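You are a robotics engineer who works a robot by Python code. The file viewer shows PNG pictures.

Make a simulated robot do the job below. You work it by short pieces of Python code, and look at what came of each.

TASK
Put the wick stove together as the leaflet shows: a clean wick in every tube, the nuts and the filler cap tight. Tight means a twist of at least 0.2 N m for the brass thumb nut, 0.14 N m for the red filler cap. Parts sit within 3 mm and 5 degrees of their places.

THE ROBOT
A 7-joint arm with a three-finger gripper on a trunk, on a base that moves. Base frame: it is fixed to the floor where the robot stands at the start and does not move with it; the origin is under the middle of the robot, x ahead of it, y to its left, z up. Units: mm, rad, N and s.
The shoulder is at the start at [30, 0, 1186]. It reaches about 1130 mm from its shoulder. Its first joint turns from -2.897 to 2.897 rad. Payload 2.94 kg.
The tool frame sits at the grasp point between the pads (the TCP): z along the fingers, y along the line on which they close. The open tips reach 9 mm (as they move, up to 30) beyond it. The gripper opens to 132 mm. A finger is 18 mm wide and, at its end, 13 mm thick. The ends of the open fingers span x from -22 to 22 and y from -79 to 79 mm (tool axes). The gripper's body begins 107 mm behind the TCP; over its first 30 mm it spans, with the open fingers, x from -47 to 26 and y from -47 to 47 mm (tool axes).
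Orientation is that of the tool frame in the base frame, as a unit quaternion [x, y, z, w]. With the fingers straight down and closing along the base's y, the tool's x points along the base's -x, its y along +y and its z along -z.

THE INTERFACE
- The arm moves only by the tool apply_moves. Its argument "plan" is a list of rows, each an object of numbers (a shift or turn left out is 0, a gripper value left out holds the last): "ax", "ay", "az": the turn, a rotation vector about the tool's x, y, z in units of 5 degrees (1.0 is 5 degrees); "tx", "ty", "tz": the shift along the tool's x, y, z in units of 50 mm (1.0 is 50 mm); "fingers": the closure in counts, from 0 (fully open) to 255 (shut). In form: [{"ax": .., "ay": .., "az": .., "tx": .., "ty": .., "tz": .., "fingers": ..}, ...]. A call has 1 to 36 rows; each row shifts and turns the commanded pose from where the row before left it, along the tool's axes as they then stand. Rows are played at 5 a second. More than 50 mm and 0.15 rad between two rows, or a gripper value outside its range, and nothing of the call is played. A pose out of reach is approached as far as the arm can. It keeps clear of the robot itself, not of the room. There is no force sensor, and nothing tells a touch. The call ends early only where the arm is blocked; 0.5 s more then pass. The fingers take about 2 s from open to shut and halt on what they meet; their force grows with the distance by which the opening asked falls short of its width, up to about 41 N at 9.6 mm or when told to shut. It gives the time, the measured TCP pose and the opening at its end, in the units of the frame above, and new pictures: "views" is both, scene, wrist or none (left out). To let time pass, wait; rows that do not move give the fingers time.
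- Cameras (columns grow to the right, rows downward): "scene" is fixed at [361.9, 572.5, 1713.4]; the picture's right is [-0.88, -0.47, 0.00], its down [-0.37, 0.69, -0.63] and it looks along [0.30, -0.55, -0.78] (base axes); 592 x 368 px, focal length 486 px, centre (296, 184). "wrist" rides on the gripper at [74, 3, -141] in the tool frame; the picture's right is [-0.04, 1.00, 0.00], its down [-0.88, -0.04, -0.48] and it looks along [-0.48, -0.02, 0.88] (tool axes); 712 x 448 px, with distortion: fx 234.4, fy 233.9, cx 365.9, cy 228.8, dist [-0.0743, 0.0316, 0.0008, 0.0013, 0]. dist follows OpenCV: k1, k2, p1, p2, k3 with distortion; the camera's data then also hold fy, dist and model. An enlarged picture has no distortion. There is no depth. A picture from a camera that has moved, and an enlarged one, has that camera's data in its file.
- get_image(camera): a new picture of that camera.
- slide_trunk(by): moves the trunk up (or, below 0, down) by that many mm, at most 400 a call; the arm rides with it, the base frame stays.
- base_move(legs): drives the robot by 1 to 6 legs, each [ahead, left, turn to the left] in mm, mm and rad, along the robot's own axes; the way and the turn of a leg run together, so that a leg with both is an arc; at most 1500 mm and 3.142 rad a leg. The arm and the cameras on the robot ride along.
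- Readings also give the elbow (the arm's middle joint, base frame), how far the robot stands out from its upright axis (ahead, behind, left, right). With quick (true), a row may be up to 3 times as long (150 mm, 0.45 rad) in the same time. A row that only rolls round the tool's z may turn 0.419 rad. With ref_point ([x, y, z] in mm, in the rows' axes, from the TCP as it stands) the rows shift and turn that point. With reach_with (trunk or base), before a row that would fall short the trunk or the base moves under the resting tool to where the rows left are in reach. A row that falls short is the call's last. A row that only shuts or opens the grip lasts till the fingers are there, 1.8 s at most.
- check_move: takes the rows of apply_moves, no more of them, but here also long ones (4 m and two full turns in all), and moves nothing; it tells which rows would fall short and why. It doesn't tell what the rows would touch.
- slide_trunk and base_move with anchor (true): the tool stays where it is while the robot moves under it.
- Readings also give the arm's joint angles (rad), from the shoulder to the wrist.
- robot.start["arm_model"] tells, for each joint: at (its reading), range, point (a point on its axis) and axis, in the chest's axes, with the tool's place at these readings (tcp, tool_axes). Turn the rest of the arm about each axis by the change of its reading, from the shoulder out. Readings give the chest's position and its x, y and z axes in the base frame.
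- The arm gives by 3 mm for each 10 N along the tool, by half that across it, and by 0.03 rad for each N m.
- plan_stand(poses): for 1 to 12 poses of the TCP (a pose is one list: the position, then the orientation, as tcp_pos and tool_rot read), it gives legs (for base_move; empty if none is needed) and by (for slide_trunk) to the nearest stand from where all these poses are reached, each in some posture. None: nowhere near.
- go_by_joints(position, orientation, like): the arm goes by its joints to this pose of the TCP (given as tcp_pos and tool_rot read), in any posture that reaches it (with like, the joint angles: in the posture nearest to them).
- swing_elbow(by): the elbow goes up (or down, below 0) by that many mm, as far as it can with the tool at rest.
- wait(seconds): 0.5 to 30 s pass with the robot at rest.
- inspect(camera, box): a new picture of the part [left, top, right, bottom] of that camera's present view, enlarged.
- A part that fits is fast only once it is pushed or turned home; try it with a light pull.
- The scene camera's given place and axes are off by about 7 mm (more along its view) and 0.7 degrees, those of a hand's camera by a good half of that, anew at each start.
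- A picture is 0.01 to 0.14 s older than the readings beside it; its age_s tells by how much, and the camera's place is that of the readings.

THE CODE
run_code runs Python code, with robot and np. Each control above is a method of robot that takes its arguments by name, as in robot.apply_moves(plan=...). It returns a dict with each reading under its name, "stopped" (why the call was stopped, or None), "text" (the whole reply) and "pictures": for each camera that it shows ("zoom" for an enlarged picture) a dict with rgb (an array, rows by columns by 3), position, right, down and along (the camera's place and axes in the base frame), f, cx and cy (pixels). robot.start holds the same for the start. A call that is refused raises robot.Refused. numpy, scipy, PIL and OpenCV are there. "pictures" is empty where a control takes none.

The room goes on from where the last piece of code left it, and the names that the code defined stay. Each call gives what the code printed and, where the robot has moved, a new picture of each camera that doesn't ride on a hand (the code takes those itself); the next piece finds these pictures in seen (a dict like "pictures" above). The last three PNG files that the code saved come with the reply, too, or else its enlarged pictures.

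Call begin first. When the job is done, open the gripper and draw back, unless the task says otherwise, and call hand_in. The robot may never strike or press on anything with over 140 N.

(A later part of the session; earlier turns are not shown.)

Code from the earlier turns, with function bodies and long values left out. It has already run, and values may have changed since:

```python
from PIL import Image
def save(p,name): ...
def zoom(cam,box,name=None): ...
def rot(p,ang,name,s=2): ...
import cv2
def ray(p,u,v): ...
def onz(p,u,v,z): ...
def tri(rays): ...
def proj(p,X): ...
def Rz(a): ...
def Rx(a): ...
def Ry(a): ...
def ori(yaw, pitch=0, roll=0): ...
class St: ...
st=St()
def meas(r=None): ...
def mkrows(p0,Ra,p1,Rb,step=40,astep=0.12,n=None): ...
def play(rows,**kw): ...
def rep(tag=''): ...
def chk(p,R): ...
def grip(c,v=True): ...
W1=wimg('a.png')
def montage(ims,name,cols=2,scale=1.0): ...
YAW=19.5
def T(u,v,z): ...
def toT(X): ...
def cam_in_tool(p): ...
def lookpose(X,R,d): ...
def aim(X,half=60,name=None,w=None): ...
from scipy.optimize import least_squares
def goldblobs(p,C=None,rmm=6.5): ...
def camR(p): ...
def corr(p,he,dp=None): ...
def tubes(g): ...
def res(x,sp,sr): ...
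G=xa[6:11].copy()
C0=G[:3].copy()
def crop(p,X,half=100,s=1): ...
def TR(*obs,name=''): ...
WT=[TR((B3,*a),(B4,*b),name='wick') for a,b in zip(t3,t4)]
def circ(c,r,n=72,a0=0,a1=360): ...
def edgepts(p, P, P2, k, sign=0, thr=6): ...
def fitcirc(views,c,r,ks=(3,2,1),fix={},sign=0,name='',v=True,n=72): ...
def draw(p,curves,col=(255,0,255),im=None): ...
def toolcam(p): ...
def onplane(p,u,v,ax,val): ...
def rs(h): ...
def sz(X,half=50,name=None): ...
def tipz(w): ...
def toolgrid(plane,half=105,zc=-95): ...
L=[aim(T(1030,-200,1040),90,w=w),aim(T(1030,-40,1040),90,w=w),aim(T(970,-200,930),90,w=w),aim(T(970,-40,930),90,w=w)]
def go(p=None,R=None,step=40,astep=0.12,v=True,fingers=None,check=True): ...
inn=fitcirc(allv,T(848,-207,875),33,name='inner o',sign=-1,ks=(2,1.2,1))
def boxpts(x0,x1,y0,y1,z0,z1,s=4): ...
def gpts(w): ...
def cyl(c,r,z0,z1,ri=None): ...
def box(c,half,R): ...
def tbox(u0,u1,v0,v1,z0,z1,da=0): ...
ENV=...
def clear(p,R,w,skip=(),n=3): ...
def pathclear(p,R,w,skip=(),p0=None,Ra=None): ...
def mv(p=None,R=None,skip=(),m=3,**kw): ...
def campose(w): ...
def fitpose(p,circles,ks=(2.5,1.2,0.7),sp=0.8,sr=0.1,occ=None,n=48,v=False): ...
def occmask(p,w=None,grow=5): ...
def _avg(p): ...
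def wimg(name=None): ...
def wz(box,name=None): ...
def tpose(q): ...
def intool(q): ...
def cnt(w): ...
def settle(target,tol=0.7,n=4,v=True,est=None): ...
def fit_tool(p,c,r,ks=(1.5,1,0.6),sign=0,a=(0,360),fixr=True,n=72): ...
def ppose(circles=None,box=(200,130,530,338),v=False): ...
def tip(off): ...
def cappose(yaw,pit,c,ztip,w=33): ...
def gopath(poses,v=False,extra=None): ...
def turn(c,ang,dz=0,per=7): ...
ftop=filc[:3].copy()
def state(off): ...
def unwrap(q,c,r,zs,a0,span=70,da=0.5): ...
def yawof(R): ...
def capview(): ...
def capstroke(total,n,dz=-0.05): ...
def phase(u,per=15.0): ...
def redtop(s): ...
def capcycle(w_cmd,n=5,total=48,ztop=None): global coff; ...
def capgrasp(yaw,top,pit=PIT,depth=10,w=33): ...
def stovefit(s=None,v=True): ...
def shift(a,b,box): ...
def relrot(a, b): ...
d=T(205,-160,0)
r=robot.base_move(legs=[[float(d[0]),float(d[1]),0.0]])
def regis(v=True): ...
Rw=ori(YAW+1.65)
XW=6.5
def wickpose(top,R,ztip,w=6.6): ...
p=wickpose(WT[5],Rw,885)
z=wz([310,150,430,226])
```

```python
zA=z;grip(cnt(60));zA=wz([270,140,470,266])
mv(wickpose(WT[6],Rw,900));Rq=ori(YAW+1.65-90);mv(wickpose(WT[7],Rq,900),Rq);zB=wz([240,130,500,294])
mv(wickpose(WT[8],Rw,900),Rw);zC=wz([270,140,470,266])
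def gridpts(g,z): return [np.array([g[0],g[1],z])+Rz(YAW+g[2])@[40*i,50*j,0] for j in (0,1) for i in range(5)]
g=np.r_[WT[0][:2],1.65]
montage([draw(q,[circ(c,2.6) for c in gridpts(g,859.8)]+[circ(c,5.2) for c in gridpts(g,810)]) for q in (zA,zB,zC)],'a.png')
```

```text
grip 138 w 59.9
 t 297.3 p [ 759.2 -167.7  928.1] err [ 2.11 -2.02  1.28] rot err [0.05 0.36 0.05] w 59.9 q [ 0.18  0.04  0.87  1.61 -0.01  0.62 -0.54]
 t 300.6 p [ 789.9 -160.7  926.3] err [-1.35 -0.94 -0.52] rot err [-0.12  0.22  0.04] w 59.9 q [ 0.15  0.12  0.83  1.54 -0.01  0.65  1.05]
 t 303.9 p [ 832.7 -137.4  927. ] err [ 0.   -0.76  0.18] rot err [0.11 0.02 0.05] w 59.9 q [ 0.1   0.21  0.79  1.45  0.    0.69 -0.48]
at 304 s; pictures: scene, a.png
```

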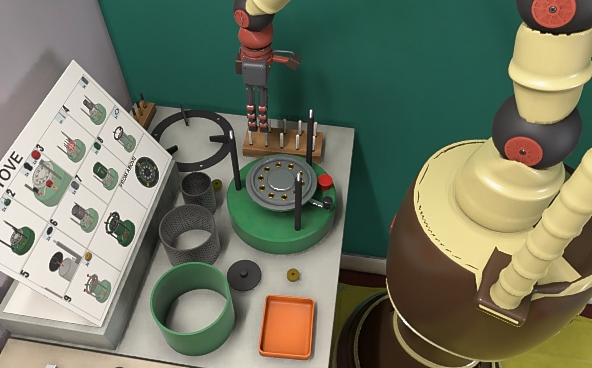

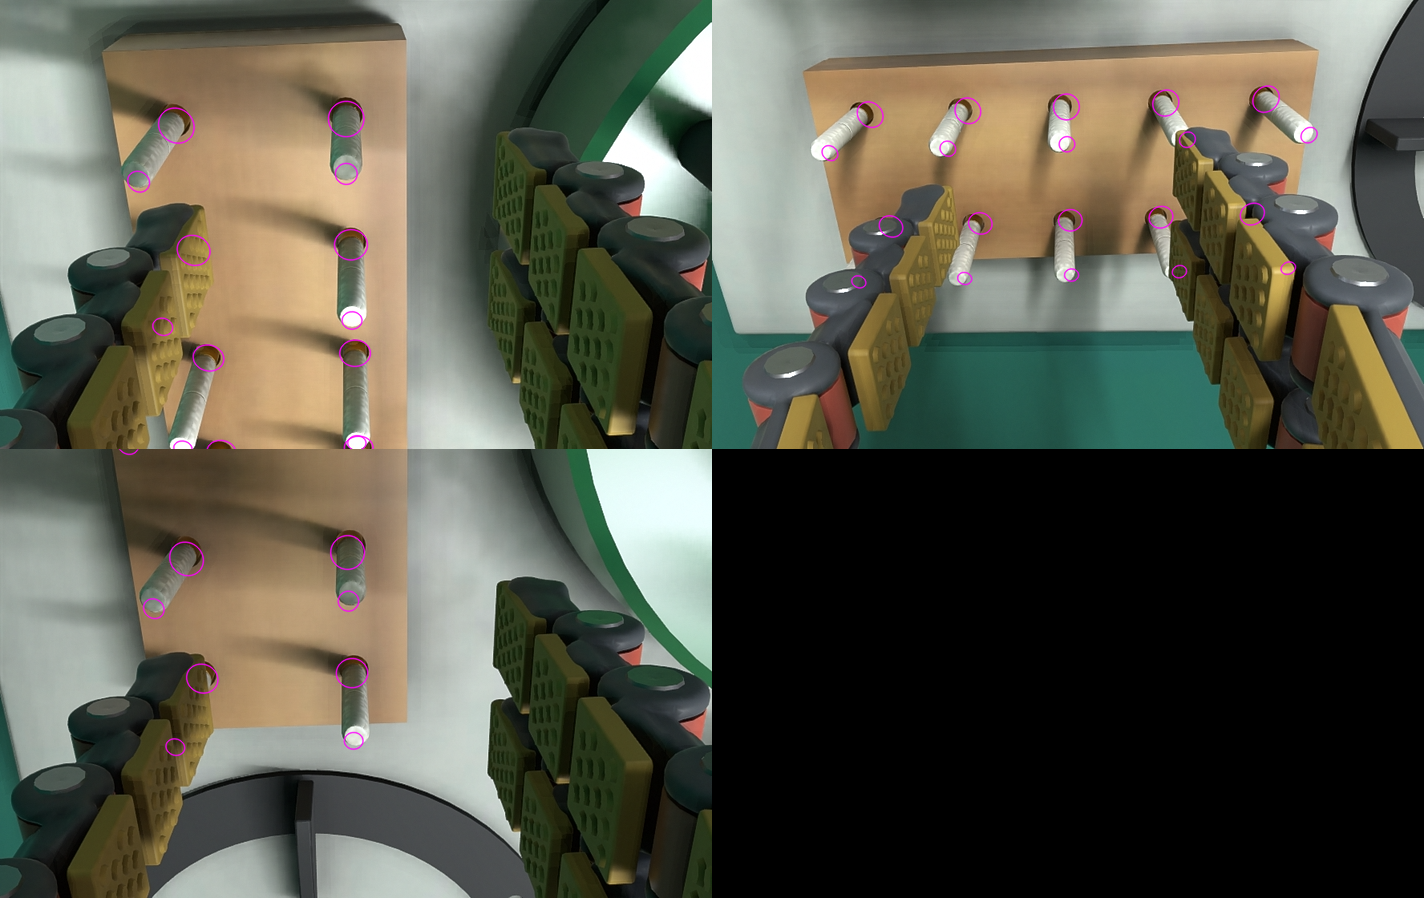

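```python
ob=[(zA,0,134,178),(zA,5,346,168),(zA,6,352,318),(zA,7,357,443),(zB,5,821,151),(zB,6,941,146),(zB,7,1060,142),(zB,9,1302,133),(zB,1,958,277),(zB,2,1066,274),(zC,3,152,603),(zC,8,350,595),(zC,9,355,738)]
s=least_squares(lambda y:np.concatenate([proj(q,gridpts(y,y[3])[k])-[u%712,v%449] for q,k,u,v in ob]),np.r_[g,860]);print(toT([*s.x[:2],0]),s.x[2:],s.fun.reshape(-1,2).T)
WT=gridpts(s.x,s.x[3])
for i,w_ in enumerate(WT): ENV['wick%d'%i]=cyl(w_,4,810,w_[2]+1)
def pickwick(i,depth=12):
    nm='wick%d'%i;top=WT[i];grip(cnt(19),v=False)
    p=wickpose(top,Rw,top[2]-depth,7.5)
    mv(p+[0,0,25],Rw,v=False);settle(p+[0,0,22],n=2,v=False);mv(st.p-[0,0,22],step=15,skip=(nm,),v=False);t=settle(p,n=3,tol=0.8,v=False);print('pick err',Rw.T@(t-p))
    z0=wz([310,160,430,236]);w=grip(cnt(5.5),v=False);w=grip(cnt(3),v=False);z1=wz([310,160,430,236]);print('w',w)
    mv(st.p+[0,0,45],step=12,skip=(nm,),v=False);del ENV[nm];return z0,z1
mv(wickpose(WT[5],Rw,900));z0,z1=pickwick(5)
z2=wz([320,130,440,206]);montage([z0,z1,z2,sz(st.p-[0,0,50],48)],'a.png')
```

```text
[ 611.92 -460.17    0.  ] [  1.79 861.41] [[ 2.86  0.91  1.    1.08  1.06 -0.21  0.82  2.82  0.76  0.32  1.45  0.19  0.62]
 [-1.62 -0.02 -1.39 -2.29  2.44  2.7   1.9   1.16  2.28  1.62  0.43  0.33 -1.13]]
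 t 305.1 p [ 718.1 -181.9  925. ] err [-0.24 -1.32 -1.82] rot err [ 0.18 -0.32 -0.06] w 59.9 q [ 0.23 -0.02  0.87  1.72  0.01  0.57 -0.6 ]
pick err [-0.32  0.08 -0.59]
w 8.0
at 312 s; pictures: scene, a.png
```

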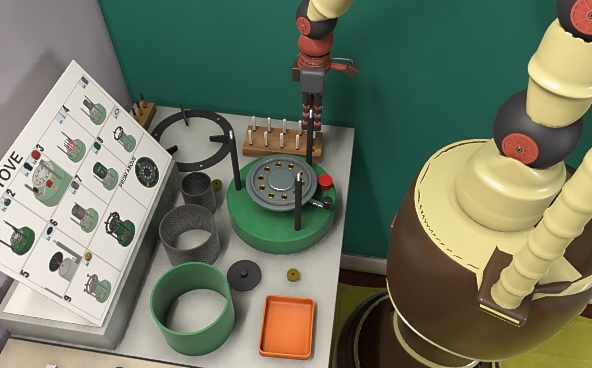

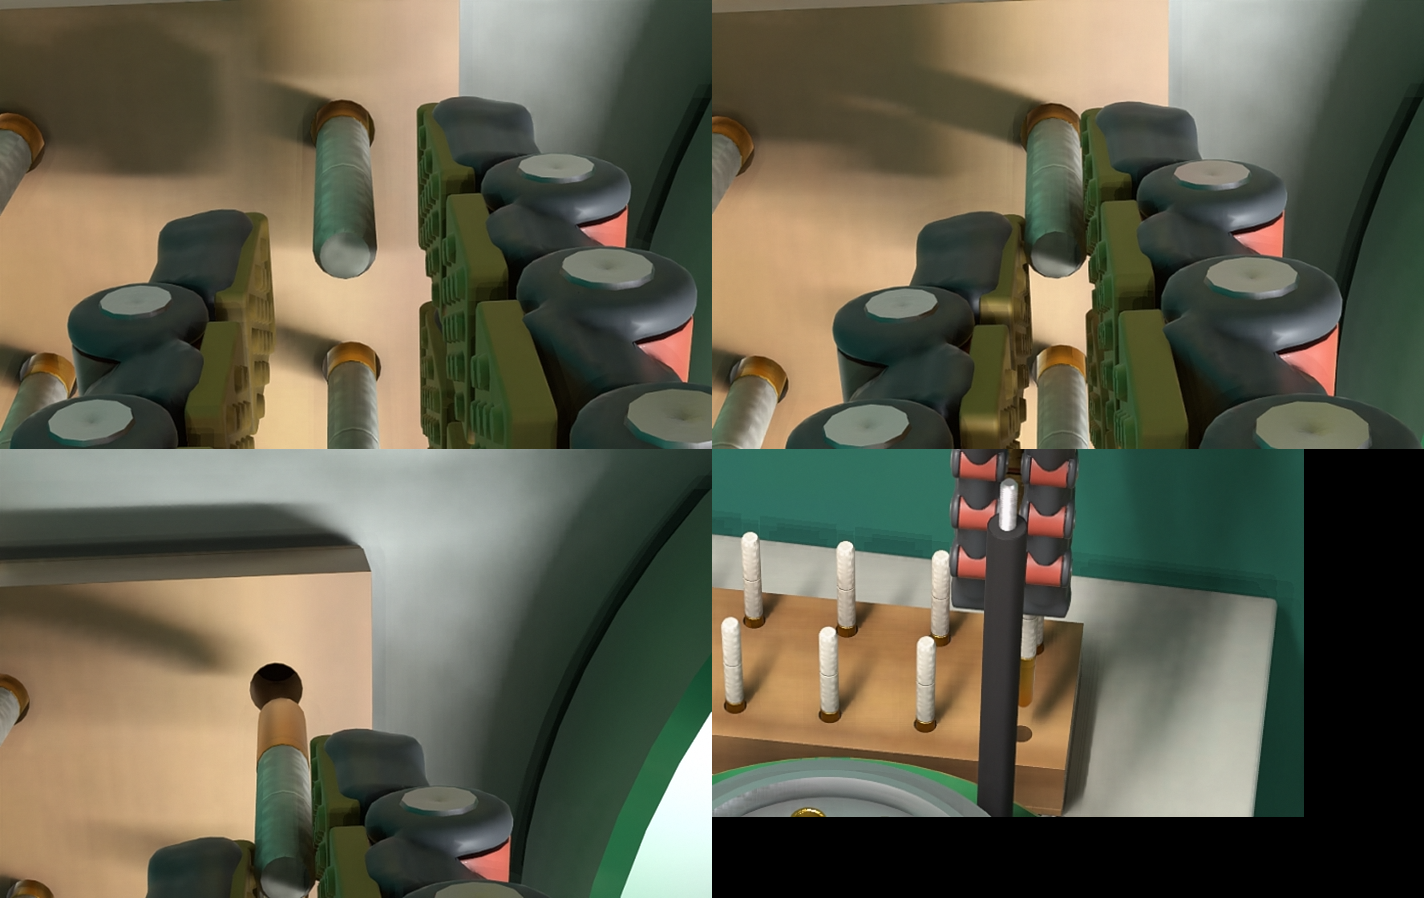

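```python
Tb=tubes(G);ZH=1125
mv([*st.p[:2],ZH+30],v=False)   # wick end is ~97 mm below the TCP
def tubeR(k,side=None):
    a=(36*k+90)%180-90   # closing line tangential
    return ori(YAW+a)
Rk=tubeR(5);p=Tb[5]-Rk@[XW,0,97]+[0,0,20];mv([*p[:2],ZH+30],Rk,v=False);mv(p);t,R=ppose(v=True)
z=wz([320,140,440,216]);s=sz(Tb[5]+[0,0,50],48)
mod=[circ(t+R@[XW,0,zz],4) for zz in (16,66,96)]
z['position']=st.q['position'];z['right'],z['down'],z['along']=camR(st.q).T
montage([z,s,draw(z,mod+[circ(Tb[5],7.1)]),draw(s,mod+[circ(x,7.1) for x in Tb])],'a.png')
```

```text
t 316.9 p [ 663.   -14.6 1013.4] err [ 0.45 -1.59  0.99] rot err [-0.11 -0.02 -0.05] w 8.0 q [-0.17 -0.25  0.77  1.93 -0.    0.69 -0.17]
fit [ 0.37  0.22 -0.83 -0.02  0.04 -0.03] 231 0.30264030797870584
at 317 s; pictures: scene, a.png
```

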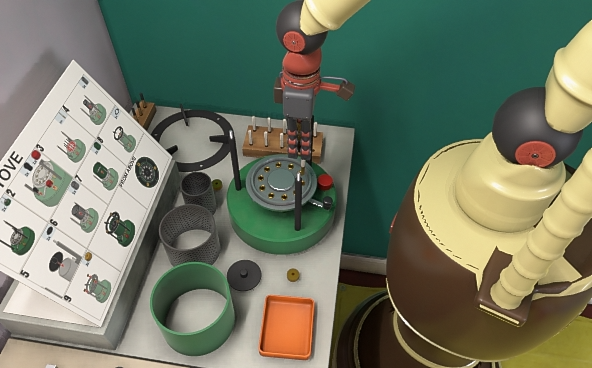

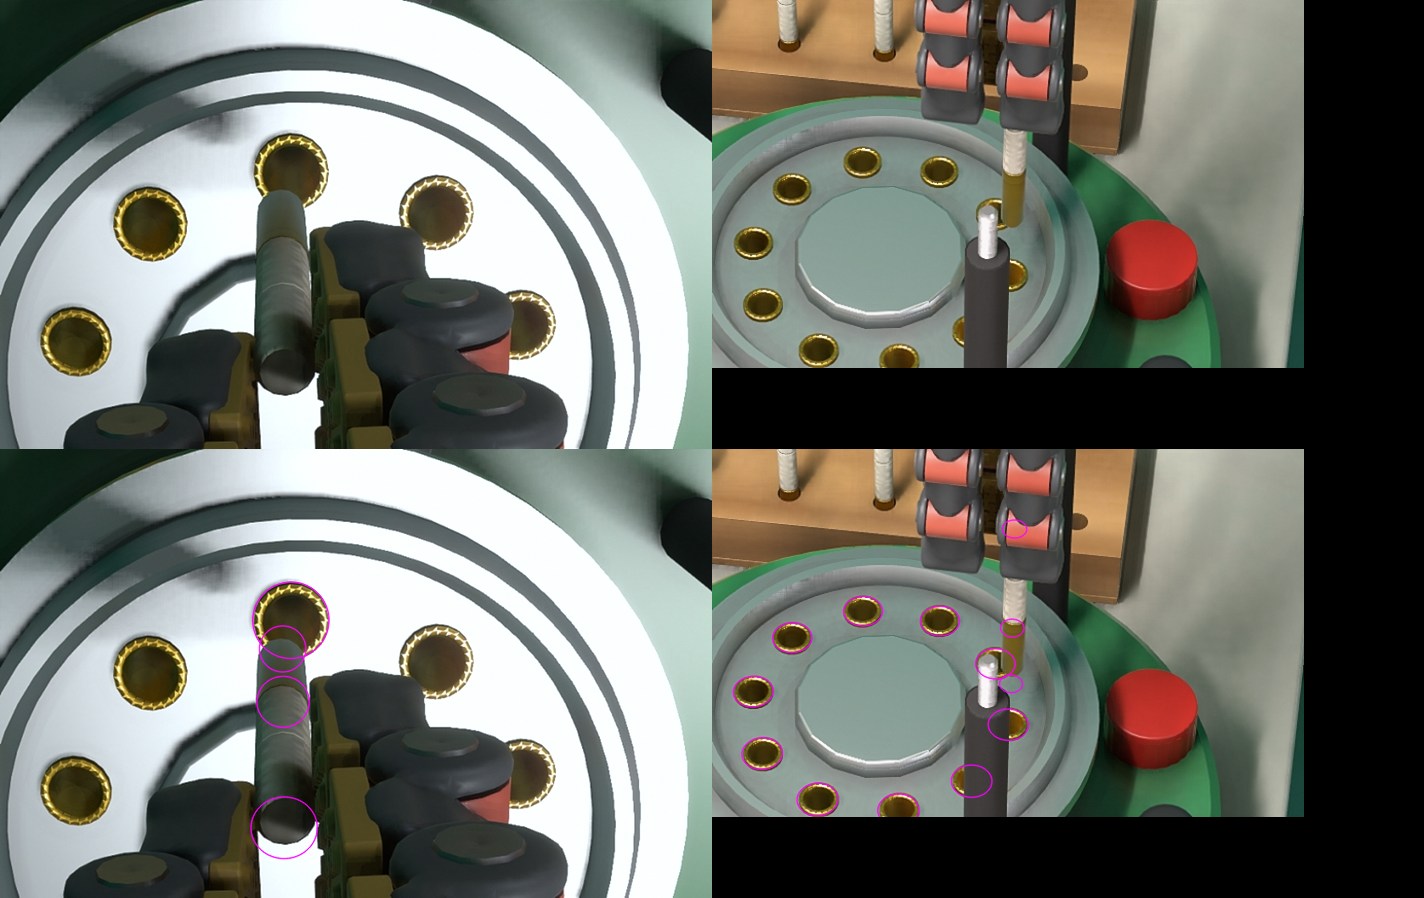

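```python
def ferrule(z):
    c,_=fit_tool(z,[XW,0,78],4,a=[(80,100),(260,280)],ks=(2.2,1),n=180)
    q=intool(z);xs=np.arange(4,18,0.1);P=np.c_[xs,0*xs+c[1],0*xs+89.2];im=cv2.GaussianBlur(z['rgb'].astype(np.float32),(0,0),1)
    pr=0
    for dy in(-1,-.5,0,.5,1):
        uv=proj(q,P+[0,dy,0]).astype(np.float32);pr=pr+cv2.remap(im,uv[None,:,0],uv[None,:,1],cv2.INTER_LINEAR)[0]
    g=np.linalg.norm(pr[4:]-pr[:-4],axis=1);return xs[2:-2][g.argmax()],c[1]
print(ferrule(z2),ferrule(z))
woff=np.array([XW,ferrule(z)[1],89.2])
mv(st.p-[0,0,22],v=False);settle(Tb[5]+[0,0,4],est=lambda:tip(woff),tol=0.5,n=4);k,g0=state(woff)
go(st.p-[0,0,12],step=6,v=False);k,g=state(woff);print(k-Tb[5],g-g0);za=wz([320,140,440,216])
go(st.p-[0,0,28],step=7,v=False);k,g=state(woff);print(k-Tb[5],g-g0)
for i in range(8):
    if clear(st.p-[0,0,2],st.R,8)[0][0]<1.5: print('low');break
    go(st.p-[0,0,2],v=False);k,g=state(woff);print(k-Tb[5],g-g0)
    if (g-g0)[2]>1.6: break
montage([za,wz([320,140,440,216]),sz(Tb[5],48)],'a.png',cols=3,scale=0.7)
```

```text
(np.float64(15.899999999999958), np.float64(-0.21975784255452788)) (np.float64(16.999999999999954), np.float64(-0.2160712835585915))
settled 3 err [-0.16  0.14  0.03]
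[-0.47 -0.06 -7.63] [-0.16 -0.23  0.31]
[ -0.62   0.51 -36.53] [-0.4   0.53 -0.59]
[ -0.52   0.53 -38.64] [-0.29  0.55 -0.7 ]
[  0.3    0.78 -40.98] [ 0.57  0.81 -1.05]
[  0.21   0.81 -42.42] [ 0.38  0.73 -0.47]
[  0.38   0.69 -44.52] [ 0.66  0.67 -0.58]
[  0.37   0.67 -46.51] [ 0.68  0.77 -0.58]
[  0.35   0.69 -47.71] [0.6  0.71 0.23]
[  1.08   0.66 -49.03] [1.38 0.66 0.91]
[  0.81   0.51 -50.94] [1.03 0.55 1.  ]
at 326 s; pictures: scene, a.png
```

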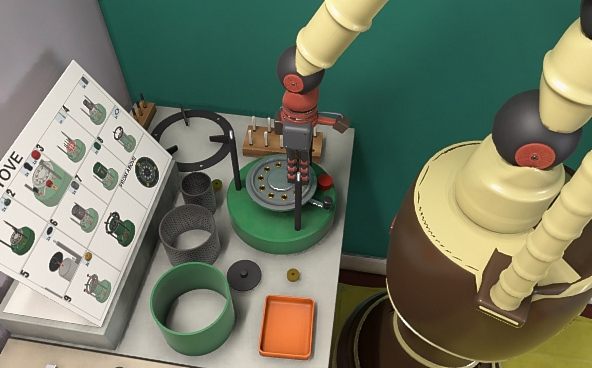

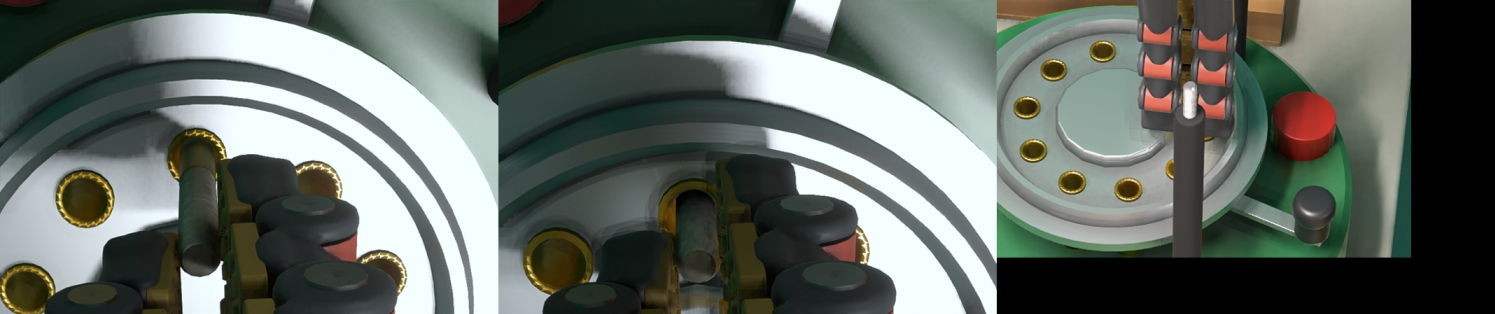

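```python
zb=wz([320,140,440,216]);go(st.p+[0,0,2],v=False);k,g=state(woff);print(k-Tb[5],g-g0);zc=wz([320,140,440,216])
grip(cnt(16));mv(st.p+[0,0,45],step=15,v=False);t,R=ppose();z=wz([320,150,440,226]);z['position']=st.q['position'];z['right'],z['down'],z['along']=camR(st.q).T
s=sz(Tb[5],48);mod=[circ([*Tb[5][:2],921],2.7),circ(Tb[5],7.1)]
montage([zb['rgb'][150:,150:450],zc['rgb'][150:,150:450]],'b.png')
montage([draw(z,mod),draw(s,mod)],'a.png')
```

```text
[  0.38   0.44 -51.23] [ 0.42  0.55 -1.28]
grip 224 w 15.8
at 329 s; pictures: scene, b.png, a.png
```

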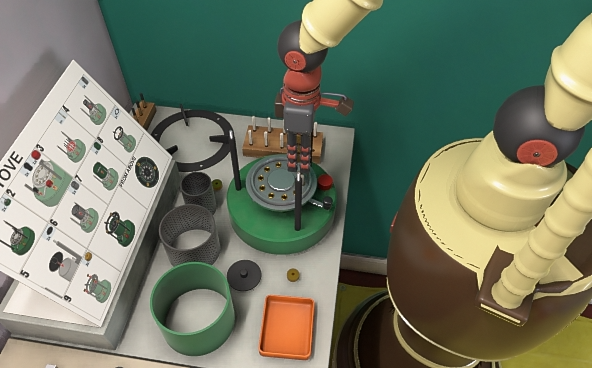

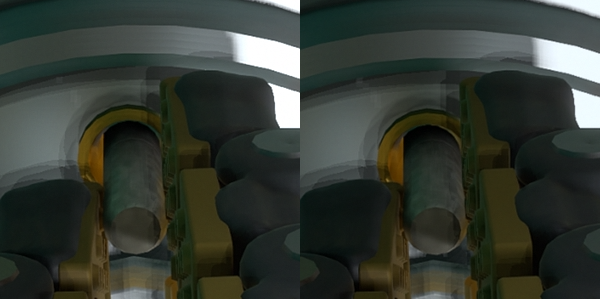

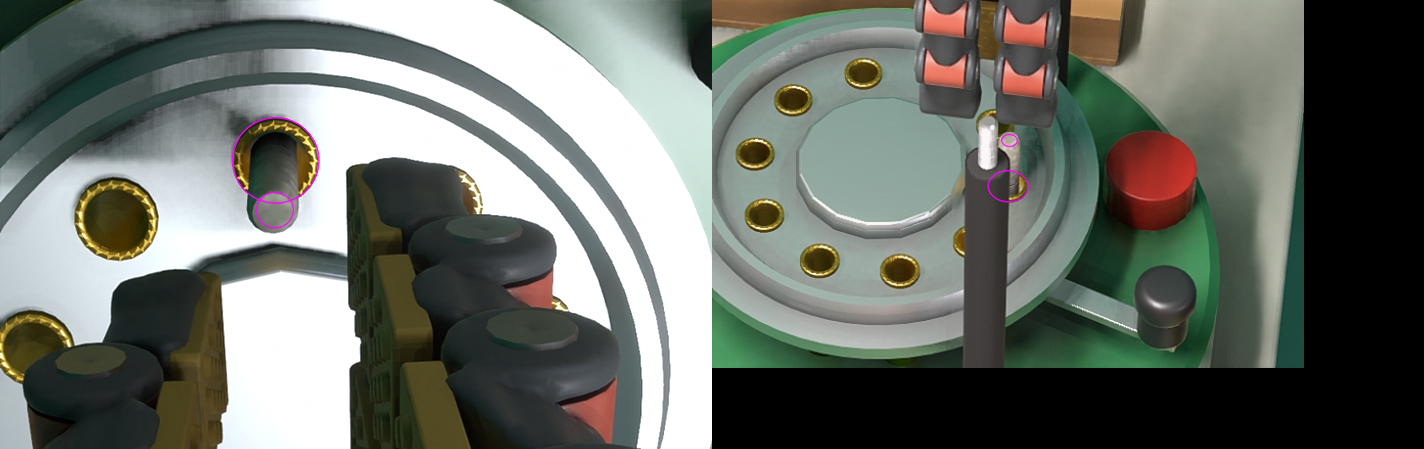

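```python
ENV['in5']=cyl(Tb[5],4,890,921.5)
def ferrule(z):
    c,_=fit_tool(z,[XW,0,78],4,a=[(80,100),(260,280)],ks=(2.2,1),n=180)
    q=intool(z);xs=np.arange(6.3,13.2,0.1);P=np.c_[xs,0*xs+c[1],0*xs+89.2];im=cv2.GaussianBlur(z['rgb'].astype(np.float32),(0,0),1);pr=0
    for dy in(-1,-.5,0,.5,1):
        uv=proj(q,P+[0,dy,0]).astype(np.float32);pr=pr+cv2.remap(im,uv[None,:,0],uv[None,:,1],cv2.INTER_LINEAR)[0]
    g=np.linalg.norm(pr[4:]-pr[:-4],axis=1);return xs[2:-2][g.argmax()],c[1]
print(ferrule(z2))
def bestyaw(k):
    out=[]
    for a in range(-96,97,6):
        R=ori(YAW+a);p=Tb[k]-R@[XW,0,89.2]-[0,0,48.5];P=gpts(14)@R.T+p
        c=min(float(f(P).min()) for n,f in ENV.items() if n[:2] in('in','ro','st') and n!='inner');out.append((min(c,5)-abs(a)*0.005,a,c))
    return max(out)[1:]
PICS=[]
def tzoom(box):
    t,R=ppose();z=wz(box);z['position']=st.q['position'];z['right'],z['down'],z['along']=camR(st.q).T;return z
def dowick(i,k):
    p=wickpose(WT[i],Rw,885);mv([*st.p[:2],1085],v=False);mv([*p[:2],1085],Rw,v=False);mv(p,v=False)
    z0,z1=pickwick(i);assert 6.5<st.last['gripper_width']<9.5
    a,c=bestyaw(k);R=ori(YAW+a);print('tube',k,'yaw',a,'clear',round(c,1))
    mv([*st.p[:2],1150],v=False);p=C0+[0,0,22]-R@[XW+7,0,89.2];mv([*p[:2],1150],R,v=False);mv([*p[:2],p[2]+18],v=False)
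    z=wz([320,140,440,216]);fx,fy=ferrule(z);off=np.array([fx-3.2,fy,89.2]);print('ferrule',off)
    PICS.append(draw(intool(z),[circ(off-[0,0,1.3],4),circ(off-[0,0,28],4)])[120:,170:400])
    assert abs(off[0]-XW)<2.3 and abs(fy)<2.3
    p=Tb[k]-R@off;mv(p+[0,0,40],v=False);mv(p+[0,0,6],v=False);settle(Tb[k]+[0,0,4],est=lambda:tip(off),tol=0.6,n=4,v=False);kk,g0=state(off);print('above',kk-Tb[k])
    go(st.p-[0,0,12],step=6,v=False);kk,g=state(off);za=wz([320,140,440,216]);PICS.append(za['rgb'][120:,170:400])
    assert abs((g-g0)[2])<1.6,(g-g0)
    go(st.p+np.r_[(Tb[k]-kk)[:2]*0.7,-32],step=8,v=False);kk,g=state(off)
    go(st.p+np.r_[(Tb[k]-kk)[:2]*0.5,-49.5-(kk-Tb[k])[2]],step=4,v=False);kk,g=state(off);print('in',kk-Tb[k],'give',g-g0)
    grip(cnt(13.5),v=False);go(st.p+[0,0,40],step=14,v=False);ENV['in%d'%k]=cyl(Tb[k],4,890,921.5)
    z=tzoom([320,150,440,226]);PICS.append(draw(z,[circ([*Tb[k][:2],921],2.7)])[60:389,170:400])
dowick(0,4);montage(PICS,'a.png',cols=3)
```

```text
(np.float64(9.999999999999986), np.float64(-0.21975784255452788))
pick err [ 1.23 -1.17  0.14]
w 8.0
tube 4 yaw 0 clear 5.2
ferrule [ 7.    0.17 89.2 ]
above [ 0.15 -0.22  4.29]
in [ -0.24   0.47 -48.6 ] give [-0.53  1.11  0.82]
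at 353 s; pictures: scene, a.png
```

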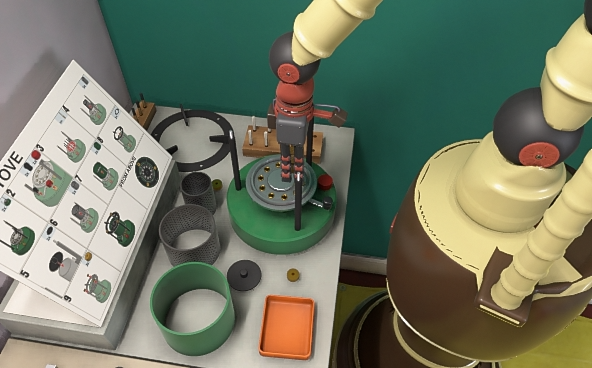

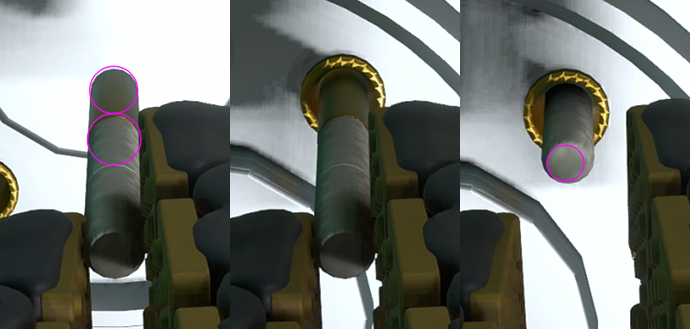

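```python
def pickwick(i,depth=12):
    nm='wick%d'%i;top=WT[i];grip(cnt(19),v=False)
    p=wickpose(top,Rw,top[2]-depth,7.5)
    mv(p+[0,0,25],Rw,v=False);settle(p+[0,0,22],n=2,v=False);mv(st.p-[0,0,22],step=15,skip=(nm,),v=False);t=settle(p,n=6,tol=0.9,v=False);print('pick err',Rw.T@(t-p))
    w=grip(cnt(5.5),v=False);w=grip(cnt(3),v=False);print('w',w)
    mv(st.p+[0,0,45],step=12,skip=(nm,),v=False);del ENV[nm];return None,None
PICS=[]
for i,k in[(6,6),(1,3),(7,7)]: dowick(i,k)
montage(PICS,'a.png',cols=9,scale=0.7)
```

```text
pick err [ 0.86 -0.39 -0.56]
w 8.0
tube 6 yaw -48 clear 6.0
ferrule [ 6.2  -0.63 89.2 ]
above [ 0.42 -0.73  4.16]
in [  0.06  -0.15 -47.94] give [-0.54 -0.18  2.35]
pick err [-1.88  0.07  1.24]
w 7.8
tube 3 yaw 0 clear 14.3
ferrule [ 8.  -0.  89.2]
above [ 0.44 -0.29  3.7 ]
in [ -0.04  -0.35 -49.54] give [-0.57 -0.15  0.61]
pick err [-0.61  0.12 -0.01]
w 8.2
tube 7 yaw -12 clear 6.0
ferrule [ 8.4  -0.23 89.2 ]
above [0.2  0.63 3.31]
in [ -0.03   0.14 -48.66] give [-0.56 -0.04  0.74]
at 428 s; pictures: scene, a.png
```

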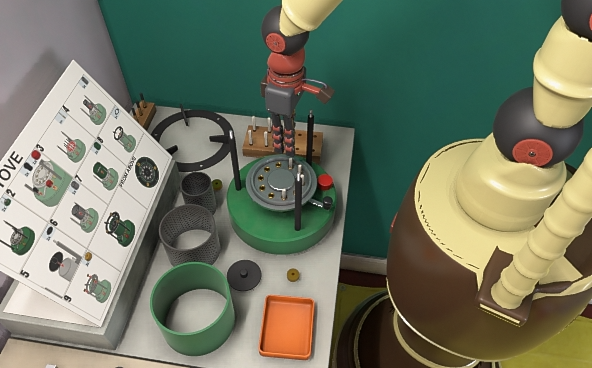

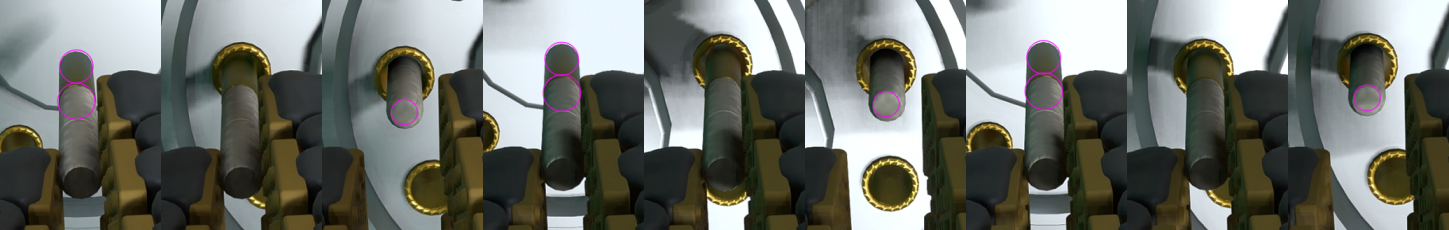

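```python
def pickwick(i,depth=12):
    nm='wick%d'%i;top=WT[i];grip(cnt(19),v=False)
    p=wickpose(top,Rw,top[2]-depth,7.5)+Rw[:,0]*0.4
    mv(p+[0,0,25],Rw,v=False);settle(p+[0,0,22],n=2,v=False);mv(st.p-[0,0,22],step=15,skip=(nm,),v=False)
    for j in range(8):
        e=Rw.T@(tpose(wimg())[0]-p)
        if abs(e[0])<0.7 and abs(e[1])<1.2 and abs(e[2])<1: break
        go(st.p-Rw@e*0.55,v=False)
    print('pick err',e,j)
    w=grip(cnt(5.5),v=False);w=grip(cnt(3),v=False);print('w',w)
    mv(st.p+[0,0,45],step=12,skip=(nm,),v=False);del ENV[nm];return None,None
PICS=[]
for i,k in[(2,2),(8,8),(3,1)]: dowick(i,k)
montage(PICS,'a.png',cols=9,scale=0.7)
```

```text
pick err [-0.01 -0.25 -0.87] 2
w 7.8
tube 2 yaw 0 clear 10.3
ferrule [ 6.9   0.43 89.2 ]
above [-0.74  0.21  3.45]
in [  0.12   0.61 -47.97] give [0.17 0.21 1.48]
pick err [-0.22 -1.13  0.14] 4
w 8.0
tube 8 yaw 0 clear 10.3
ferrule [ 5.9   0.12 89.2 ]
above [-0.48 -0.29  3.85]
in [ -0.19  -0.31 -48.2 ] give [-0.04  0.32  0.76]
pick err [ 0.31  0.4  -0.83] 0
w 7.9
tube 1 yaw -12 clear 6.0
ferrule [ 6.2  -0.08 89.2 ]
above [-0.52  0.13  4.22]
in [  0.57   0.57 -48.88] give [1.46 0.86 0.02]
at 500 s; pictures: scene, a.png
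```

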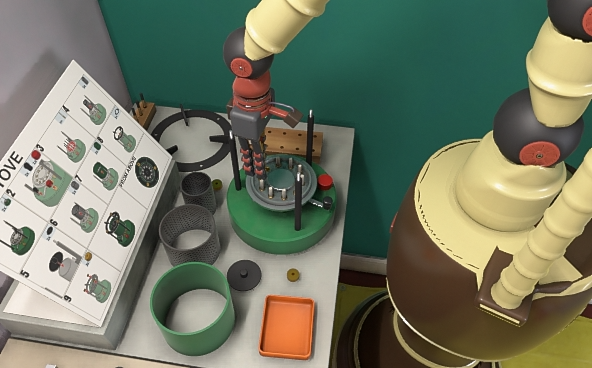

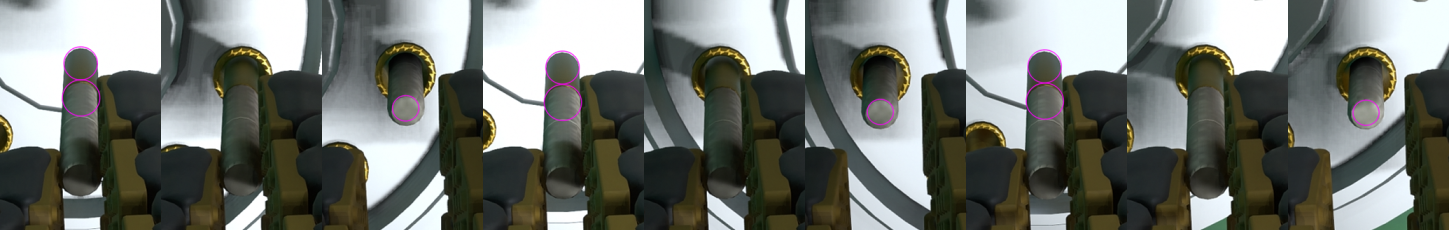

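```python
PICS=[]
for i,k in[(9,9),(4,0)]: dowick(i,k)
montage(PICS,'a.png',cols=6,scale=0.7)
mv([*st.p[:2],1090],v=False);grip(0);R=ori(YAW,-10);mv(lookpose(C0,R,370),R);z=aim(C0,70);s=sz(C0,48)
mod=[circ([*x[:2],921],2.7) for x in Tb];montage([draw(z,mod),draw(s,mod)],'b.png')
```

```text
pick err [-0.07 -0.93  0.01] 0
w 8.3
tube 9 yaw 0 clear 16.1
ferrule [ 6.6   0.29 89.2 ]
above [-0.78  0.19  4.28]
in [  0.68   0.33 -48.99] give [0.97 0.63 1.83]
pick err [-0.46 -0.37 -0.21] 1
w 7.9
tube 0 yaw -84 clear 6.0
ferrule [ 7.1  -0.28 89.2 ]
above [0.09 0.13 4.13]
in [ -0.54   0.43 -48.57] give [-0.79  0.88  0.98]
grip 0 w 131.9
 t 555.8 p [ 633.1  -18.3 1094.5] err [-0.42 -0.02  0.61] rot err [0.1  0.03 0.13] w 131.9 q [-0.19 -0.2   0.54  1.96 -0.03  1.01 -0.13]
at 556 s; pictures: scene, a.png, b.png
```

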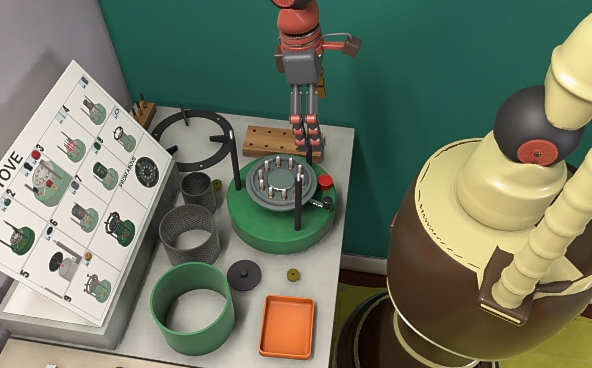

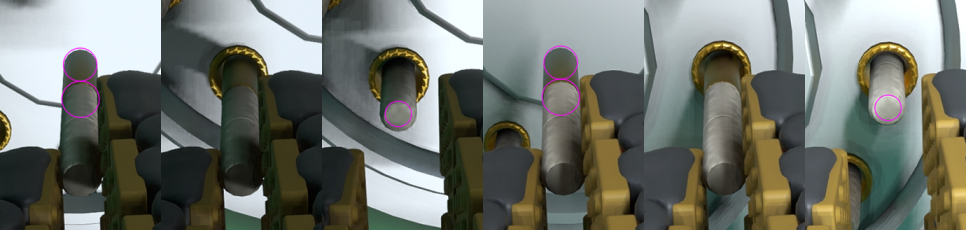

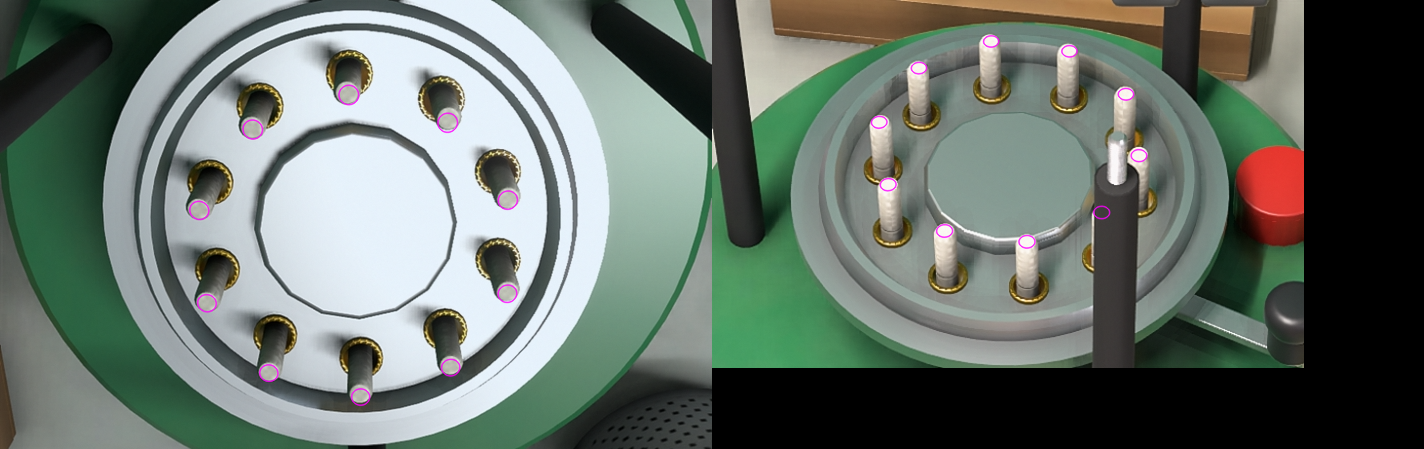

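```python
P4=TR((L[0],712-405,448-190),(L[2],712-405,448-190),name='x') if 0 else None
def onleaf(p,u,v):
    o,d=ray(p,u,v);c=T(1005,-70,994);n=(Rz(YAW+1.65)@Ry(29.5))[:,0];return o+d*((c-o)@n)/(d@n)
X4=onleaf(L[0],711-407,448-185);X6=onleaf(L[1],711-(1037-712),448-390);X8=onleaf(L[3],711-(1095-712),448-(730-449));print(toT(X4),toT(X6),toT(X8))
mv(T(700,-100,1120),ori(YAW,0),v=False);mv(T(830,-90,1100),ori(YAW,30));w=wimg()
montage([aim(X,60,w=w)['rgb'][::-1,::-1] for X in (X4,X6,X8)],'a.png',cols=3,scale=0.8)
```

```text
[1043.13 -230.42 1053.2 ] [995.   -23.96 978.68] [955.29 -49.66 907.21]
 t 559.5 p [ 814.2  191.1 1100.9] err [ 1.76 -1.12  0.9 ] rot err [ 0.12  0.54 -0.26] w 131.9 q [-0.51 -0.09  0.64  1.76 -0.25  0.34  0.39]
at 559 s; pictures: scene, a.png
```

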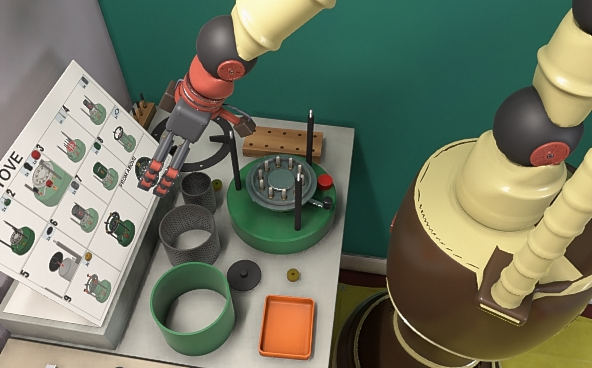

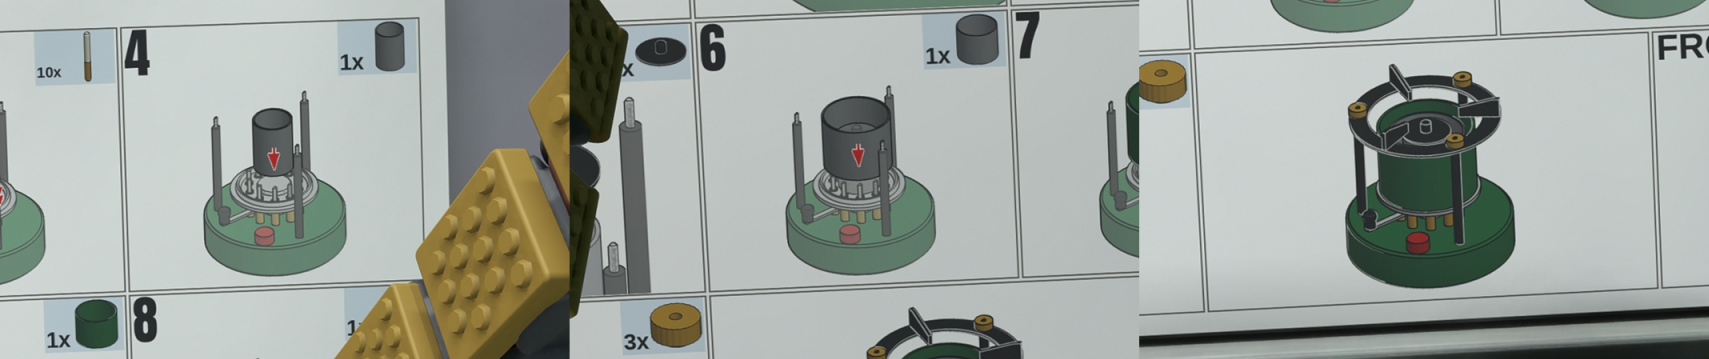

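```python
def gpose(c,R,ztip,w): return np.array([c[0],c[1],ztip+tipz(w)])
for a in range(-120,121,15):
    R=ori(YAW+a);print(a,clear(gpose(inn,R,852,70),R,84,skip=('inner',),n=2))
Ri=ori(YAW-75)
mv(T(750,-150,1120),ori(YAW),v=False);grip(cnt(86));mv([*inn[:2],1120],Ri,v=False);mv([*inn[:2],935])
z=aim(inn[:3],90);x=fitcirc([z],inn[:3],35,fix={2:876.7},sign=-1,ks=(2,1));x2=fitcirc([z],inn[:3],31.8,fix={2:876.7},sign=1,ks=(2,1))
Image.fromarray(draw(z,[circ(x,x[3]),circ([*x[:2],780],x[3]),circ([*x[:2],780],x2[3])])).save('a.png')
```

```text
-120 [(3.5, 'leafbase'), (15.0, 'leaf')]
-105 [(3.5, 'leafbase'), (14.3, 'tank')]
-90 [(7.4, 'leafbase'), (12.8, 'tank')]
-75 [(3.5, 'leafbase'), (12.7, 'tank')]
-60 [(3.5, 'leafbase'), (14.4, 'tank')]
-45 [(7.6, 'leafbase'), (9.3, 'outer')]
-30 [(-0.9, 'outer'), (15.4, 'leafbase')]
-15 [(-1.4, 'outer'), (26.4, 'leafbase')]
0 [(-0.9, 'outer'), (7.4, 'rod0')]
15 [(-0.9, 'outer'), (-0.8, 'stud0')]
30 [(-1.5, 'outer'), (2.7, 'stud0')]
45 [(-0.9, 'outer'), (16.8, 'leafbase')]
60 [(10.0, 'leafbase'), (10.0, 'outer')]
75 [(6.8, 'leafbase'), (9.9, 'tank')]
90 [(7.4, 'leafbase'), (12.1, 'tank')]
105 [(6.8, 'leafbase'), (12.0, 'tank')]
120 [(9.9, 'tank'), (10.0, 'leafbase')]
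grip 88 w 86.5
 t 566.2 p [870.2  85.2 936.8] err [-0.56 -0.98  1.8 ] rot err [-0.05  0.15 -0.19] w 86.5 q [-0.27  0.43  0.55  1.42  0.    0.74  1.24]
 [ 850.   -209.43  876.7 ] r 35.45 med 0.01 65
 [ 850.01 -209.46  876.7 ] r 32.4 med 0.02 94
at 566 s; pictures: scene, a.png
```

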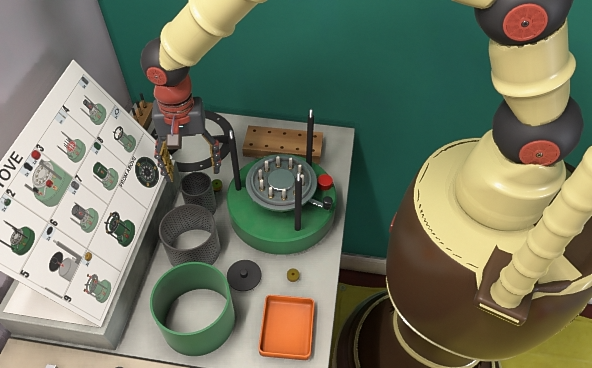

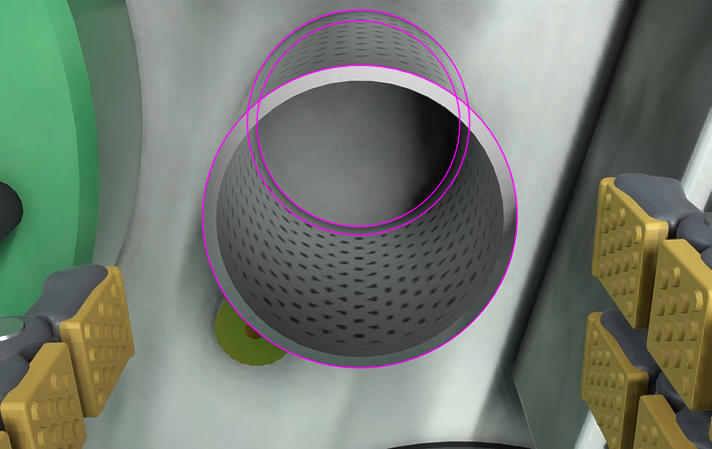

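```python
inn=np.r_[T(849.8,-209.4,877),35];Ri=ori(YAW-90);mv(None,Ri,v=False);grip(cnt(82))
p=gpose(inn,Ri,855,70);mv(p+[0,0,30],skip=(),m=2,v=False);settle(p+[0,0,30],n=2);mv(st.p-[0,0,30],step=15,m=2,v=False);settle(p,n=3,tol=.9)
grip(cnt(67));grip(cnt(63));t0,_=tpose(wimg());del ENV['inner']
mv(st.p+[0,0,20],step=10,v=False);mv([*st.p[:2],1180],step=30)
ztop=t0[2]-877;z=wz([260,140,470,272]);c1,r1=fit_tool(z,[0,0,ztop],35,fixr=False,ks=(2.5,1,.6),sign=-1,a=[(-50,50),(130,230)]);c1b,r1b=fit_tool(z,c1,32,fixr=False,ks=(1.5,1,.6),sign=1)
c2,r2=fit_tool(z,[c1[0],c1[1],ztop+97],32,ks=(2.5,1,.6),a=(120,240),sign=-1);c3,r3=fit_tool(z,[c1[0],c1[1],ztop+97],35,ks=(2.5,1,.6),a=(-60,60),sign=1);print(c1,r1,c1b,r1b,c2,c3)
Image.fromarray(draw(intool(z),[circ(c1b,r1b),circ(c2,32),circ(c3,35)])).save('a.png')
```

```text
grip 96 w 82.6
settled 1 err [ 0.62 -0.72  1.13]
settled 2 err [-0.12 -0.68  0.11]
grip 125 w 69.6
grip 133 w 69.0
 t 575.9 p [ 870.6   86.2 1178.8] err [-0.21 -0.94 -1.2 ] rot err [-0.21  0.29 -0.12] w 69.0 q [-0.28  0.24  0.35  1.36 -0.    1.18  1.51]
[-0.64  0.01  7.09] 35.83846681876017 [0.32 0.1  7.09] 31.913664631965975 [ -0.29  -0.01 104.09] [  0.06   0.19 104.09]
at 576 s; pictures: scene, a.png
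```

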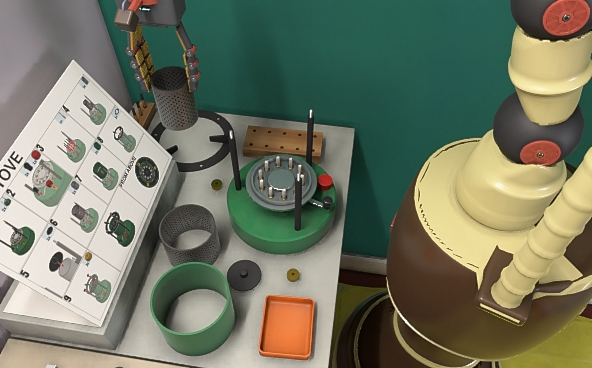

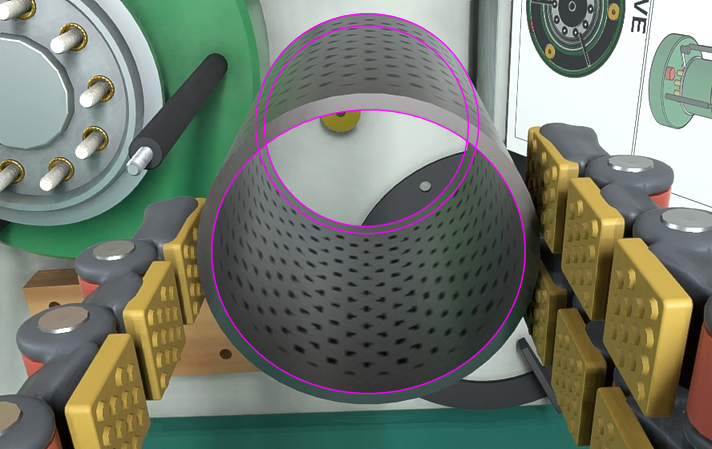

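```python
off=np.array([0,0.1,104.1]);Cb=np.array([*C0[:2],894.3])
BC=[(t,7.1,1) for t in Tb]+[([*C0[:2],893.75],78.23,0),([*C0[:2],846.97],121.19,0),([*C0[:2],901.64],61.96,0)]
def ppose(circles=None,box=(200,60,530,268),v=False):
    z=wz(st.box if hasattr(st,'box') else box);m=occmask(z)
    for c,r,z0,z1 in getattr(st,'held',[]):
        P=np.vstack([circ([c[0],c[1],zz],r+1.5) for zz in (z0,z1)]);uv=proj(intool(z),P);mm=np.zeros(m.shape,np.uint8);cv2.fillConvexPoly(mm,cv2.convexHull(np.round(uv).astype(np.int32)),1);m|=mm>0
    q,x=fitpose(z,BC if circles is None else circles,occ=m,sp=0.5,sr=0.1,ks=(2,1.2,0.8),v=v);st.q=q;return tpose(q)
st.held=[(off,35,7,104)];st.box=(220,70,510,252)
mv([*C0[:2],1180],ori(YAW-30));mv([*C0[:2],930+104],step=30);settle(Cb+[0,0,32],est=lambda:tip(off),n=3)
mv(st.p-[0,0,21],step=8);settle(Cb+[0,0,10],est=lambda:tip(off),n=4,tol=.6)
montage([draw(st.q,[circ(c,r) for c,r,_ in BC[10:]]+[circ([*C0[:2],900],29)]),sz(C0+[0,0,30],55)],'a.png')
```

```text
t 578.2 p [ 698.5   -1.7 1180.4] err [-1.37 -1.86  0.4 ] rot err [ 0.11 -0.01  0.06] w 69.0 q [-0.19 -0.22  0.45  1.85  0.    1.06  0.37]
 t 579.6 p [ 698.6   -3.1 1035.7] err [-1.27 -3.26  1.7 ] rot err [ 0.11 -0.01 -0.05] w 69.0 q [-0.18 -0.11  0.62  1.92  0.    0.72  0.37]
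settled 2 err [0.32 0.66 0.17]
 t 581.6 p [ 699.1    0.2 1009.6] err [-1.84 -1.74  1.75] rot err [ 0.11 -0.01 -0.05] w 69.0 q [-0.19 -0.08  0.65  1.91  0.    0.67  0.38]
settled 2 err [ 0.21 -0.09 -0.42]
at 583 s; pictures: scene, a.png
```

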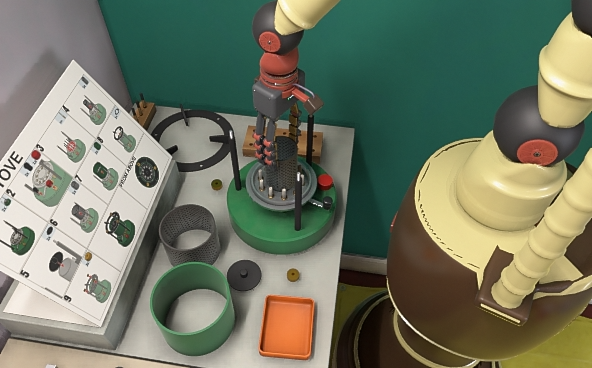

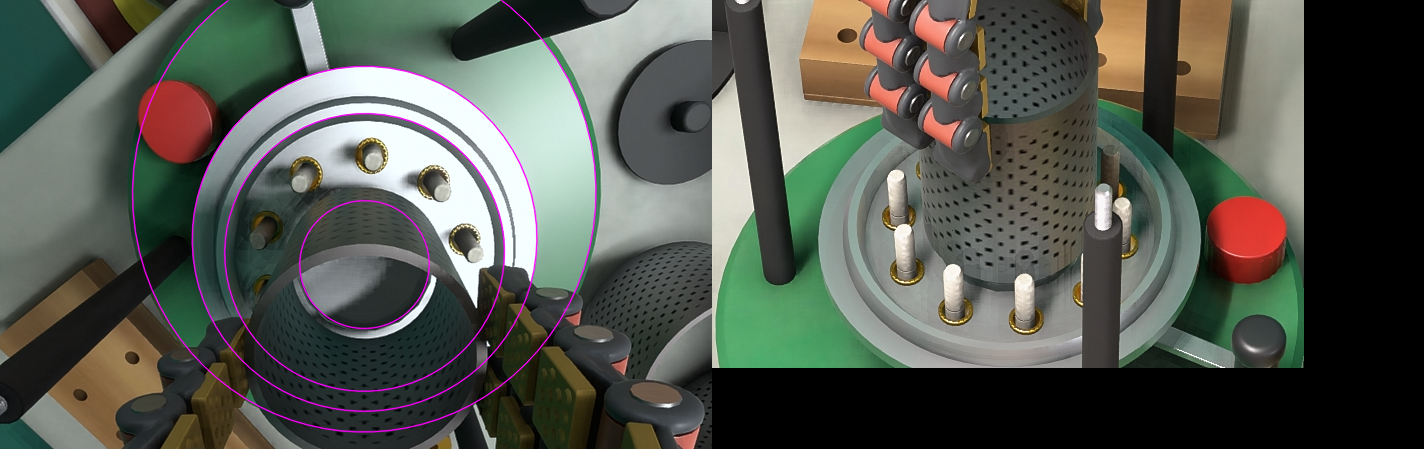

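```python
def lower(off,tgt,steps,dz=2,lim=1.5,fix=3):
    k,g0=state(off)
    for i in range(steps):
        e=(tgt-k)*[1,1,0];go(st.p+[0,0,-dz]+(e*0.5 if i<fix else 0),v=False);k,g=state(off);print(i,k-tgt,'give',g-g0)
        if (g-g0)[2]>lim: break
    return k,g-g0
k,g=lower(off,Cb,8,lim=2.2)
```

```text
0 [ 0.49 -0.21  7.67] give [ 0.45 -0.09  0.1 ]
1 [-0.01 -0.22  5.31] give [ 0.22 -0.23 -0.27]
2 [0.26 0.22 3.67] give [0.56 0.16 0.1 ]
3 [-0.35 -0.2   1.47] give [-0.05 -0.43 -0.1 ]
4 [ 0.39 -0.43 -1.02] give [ 0.45 -0.51 -0.59]
5 [ 0.43 -0.34 -1.52] give [ 0.53 -0.38  0.91]
6 [ 0.46 -0.3  -1.63] give [ 0.54 -0.22  2.8 ]
at 586 s; pictures: scene, 1551_zoom.png, 1553_zoom.png, 1555_zoom.png
```

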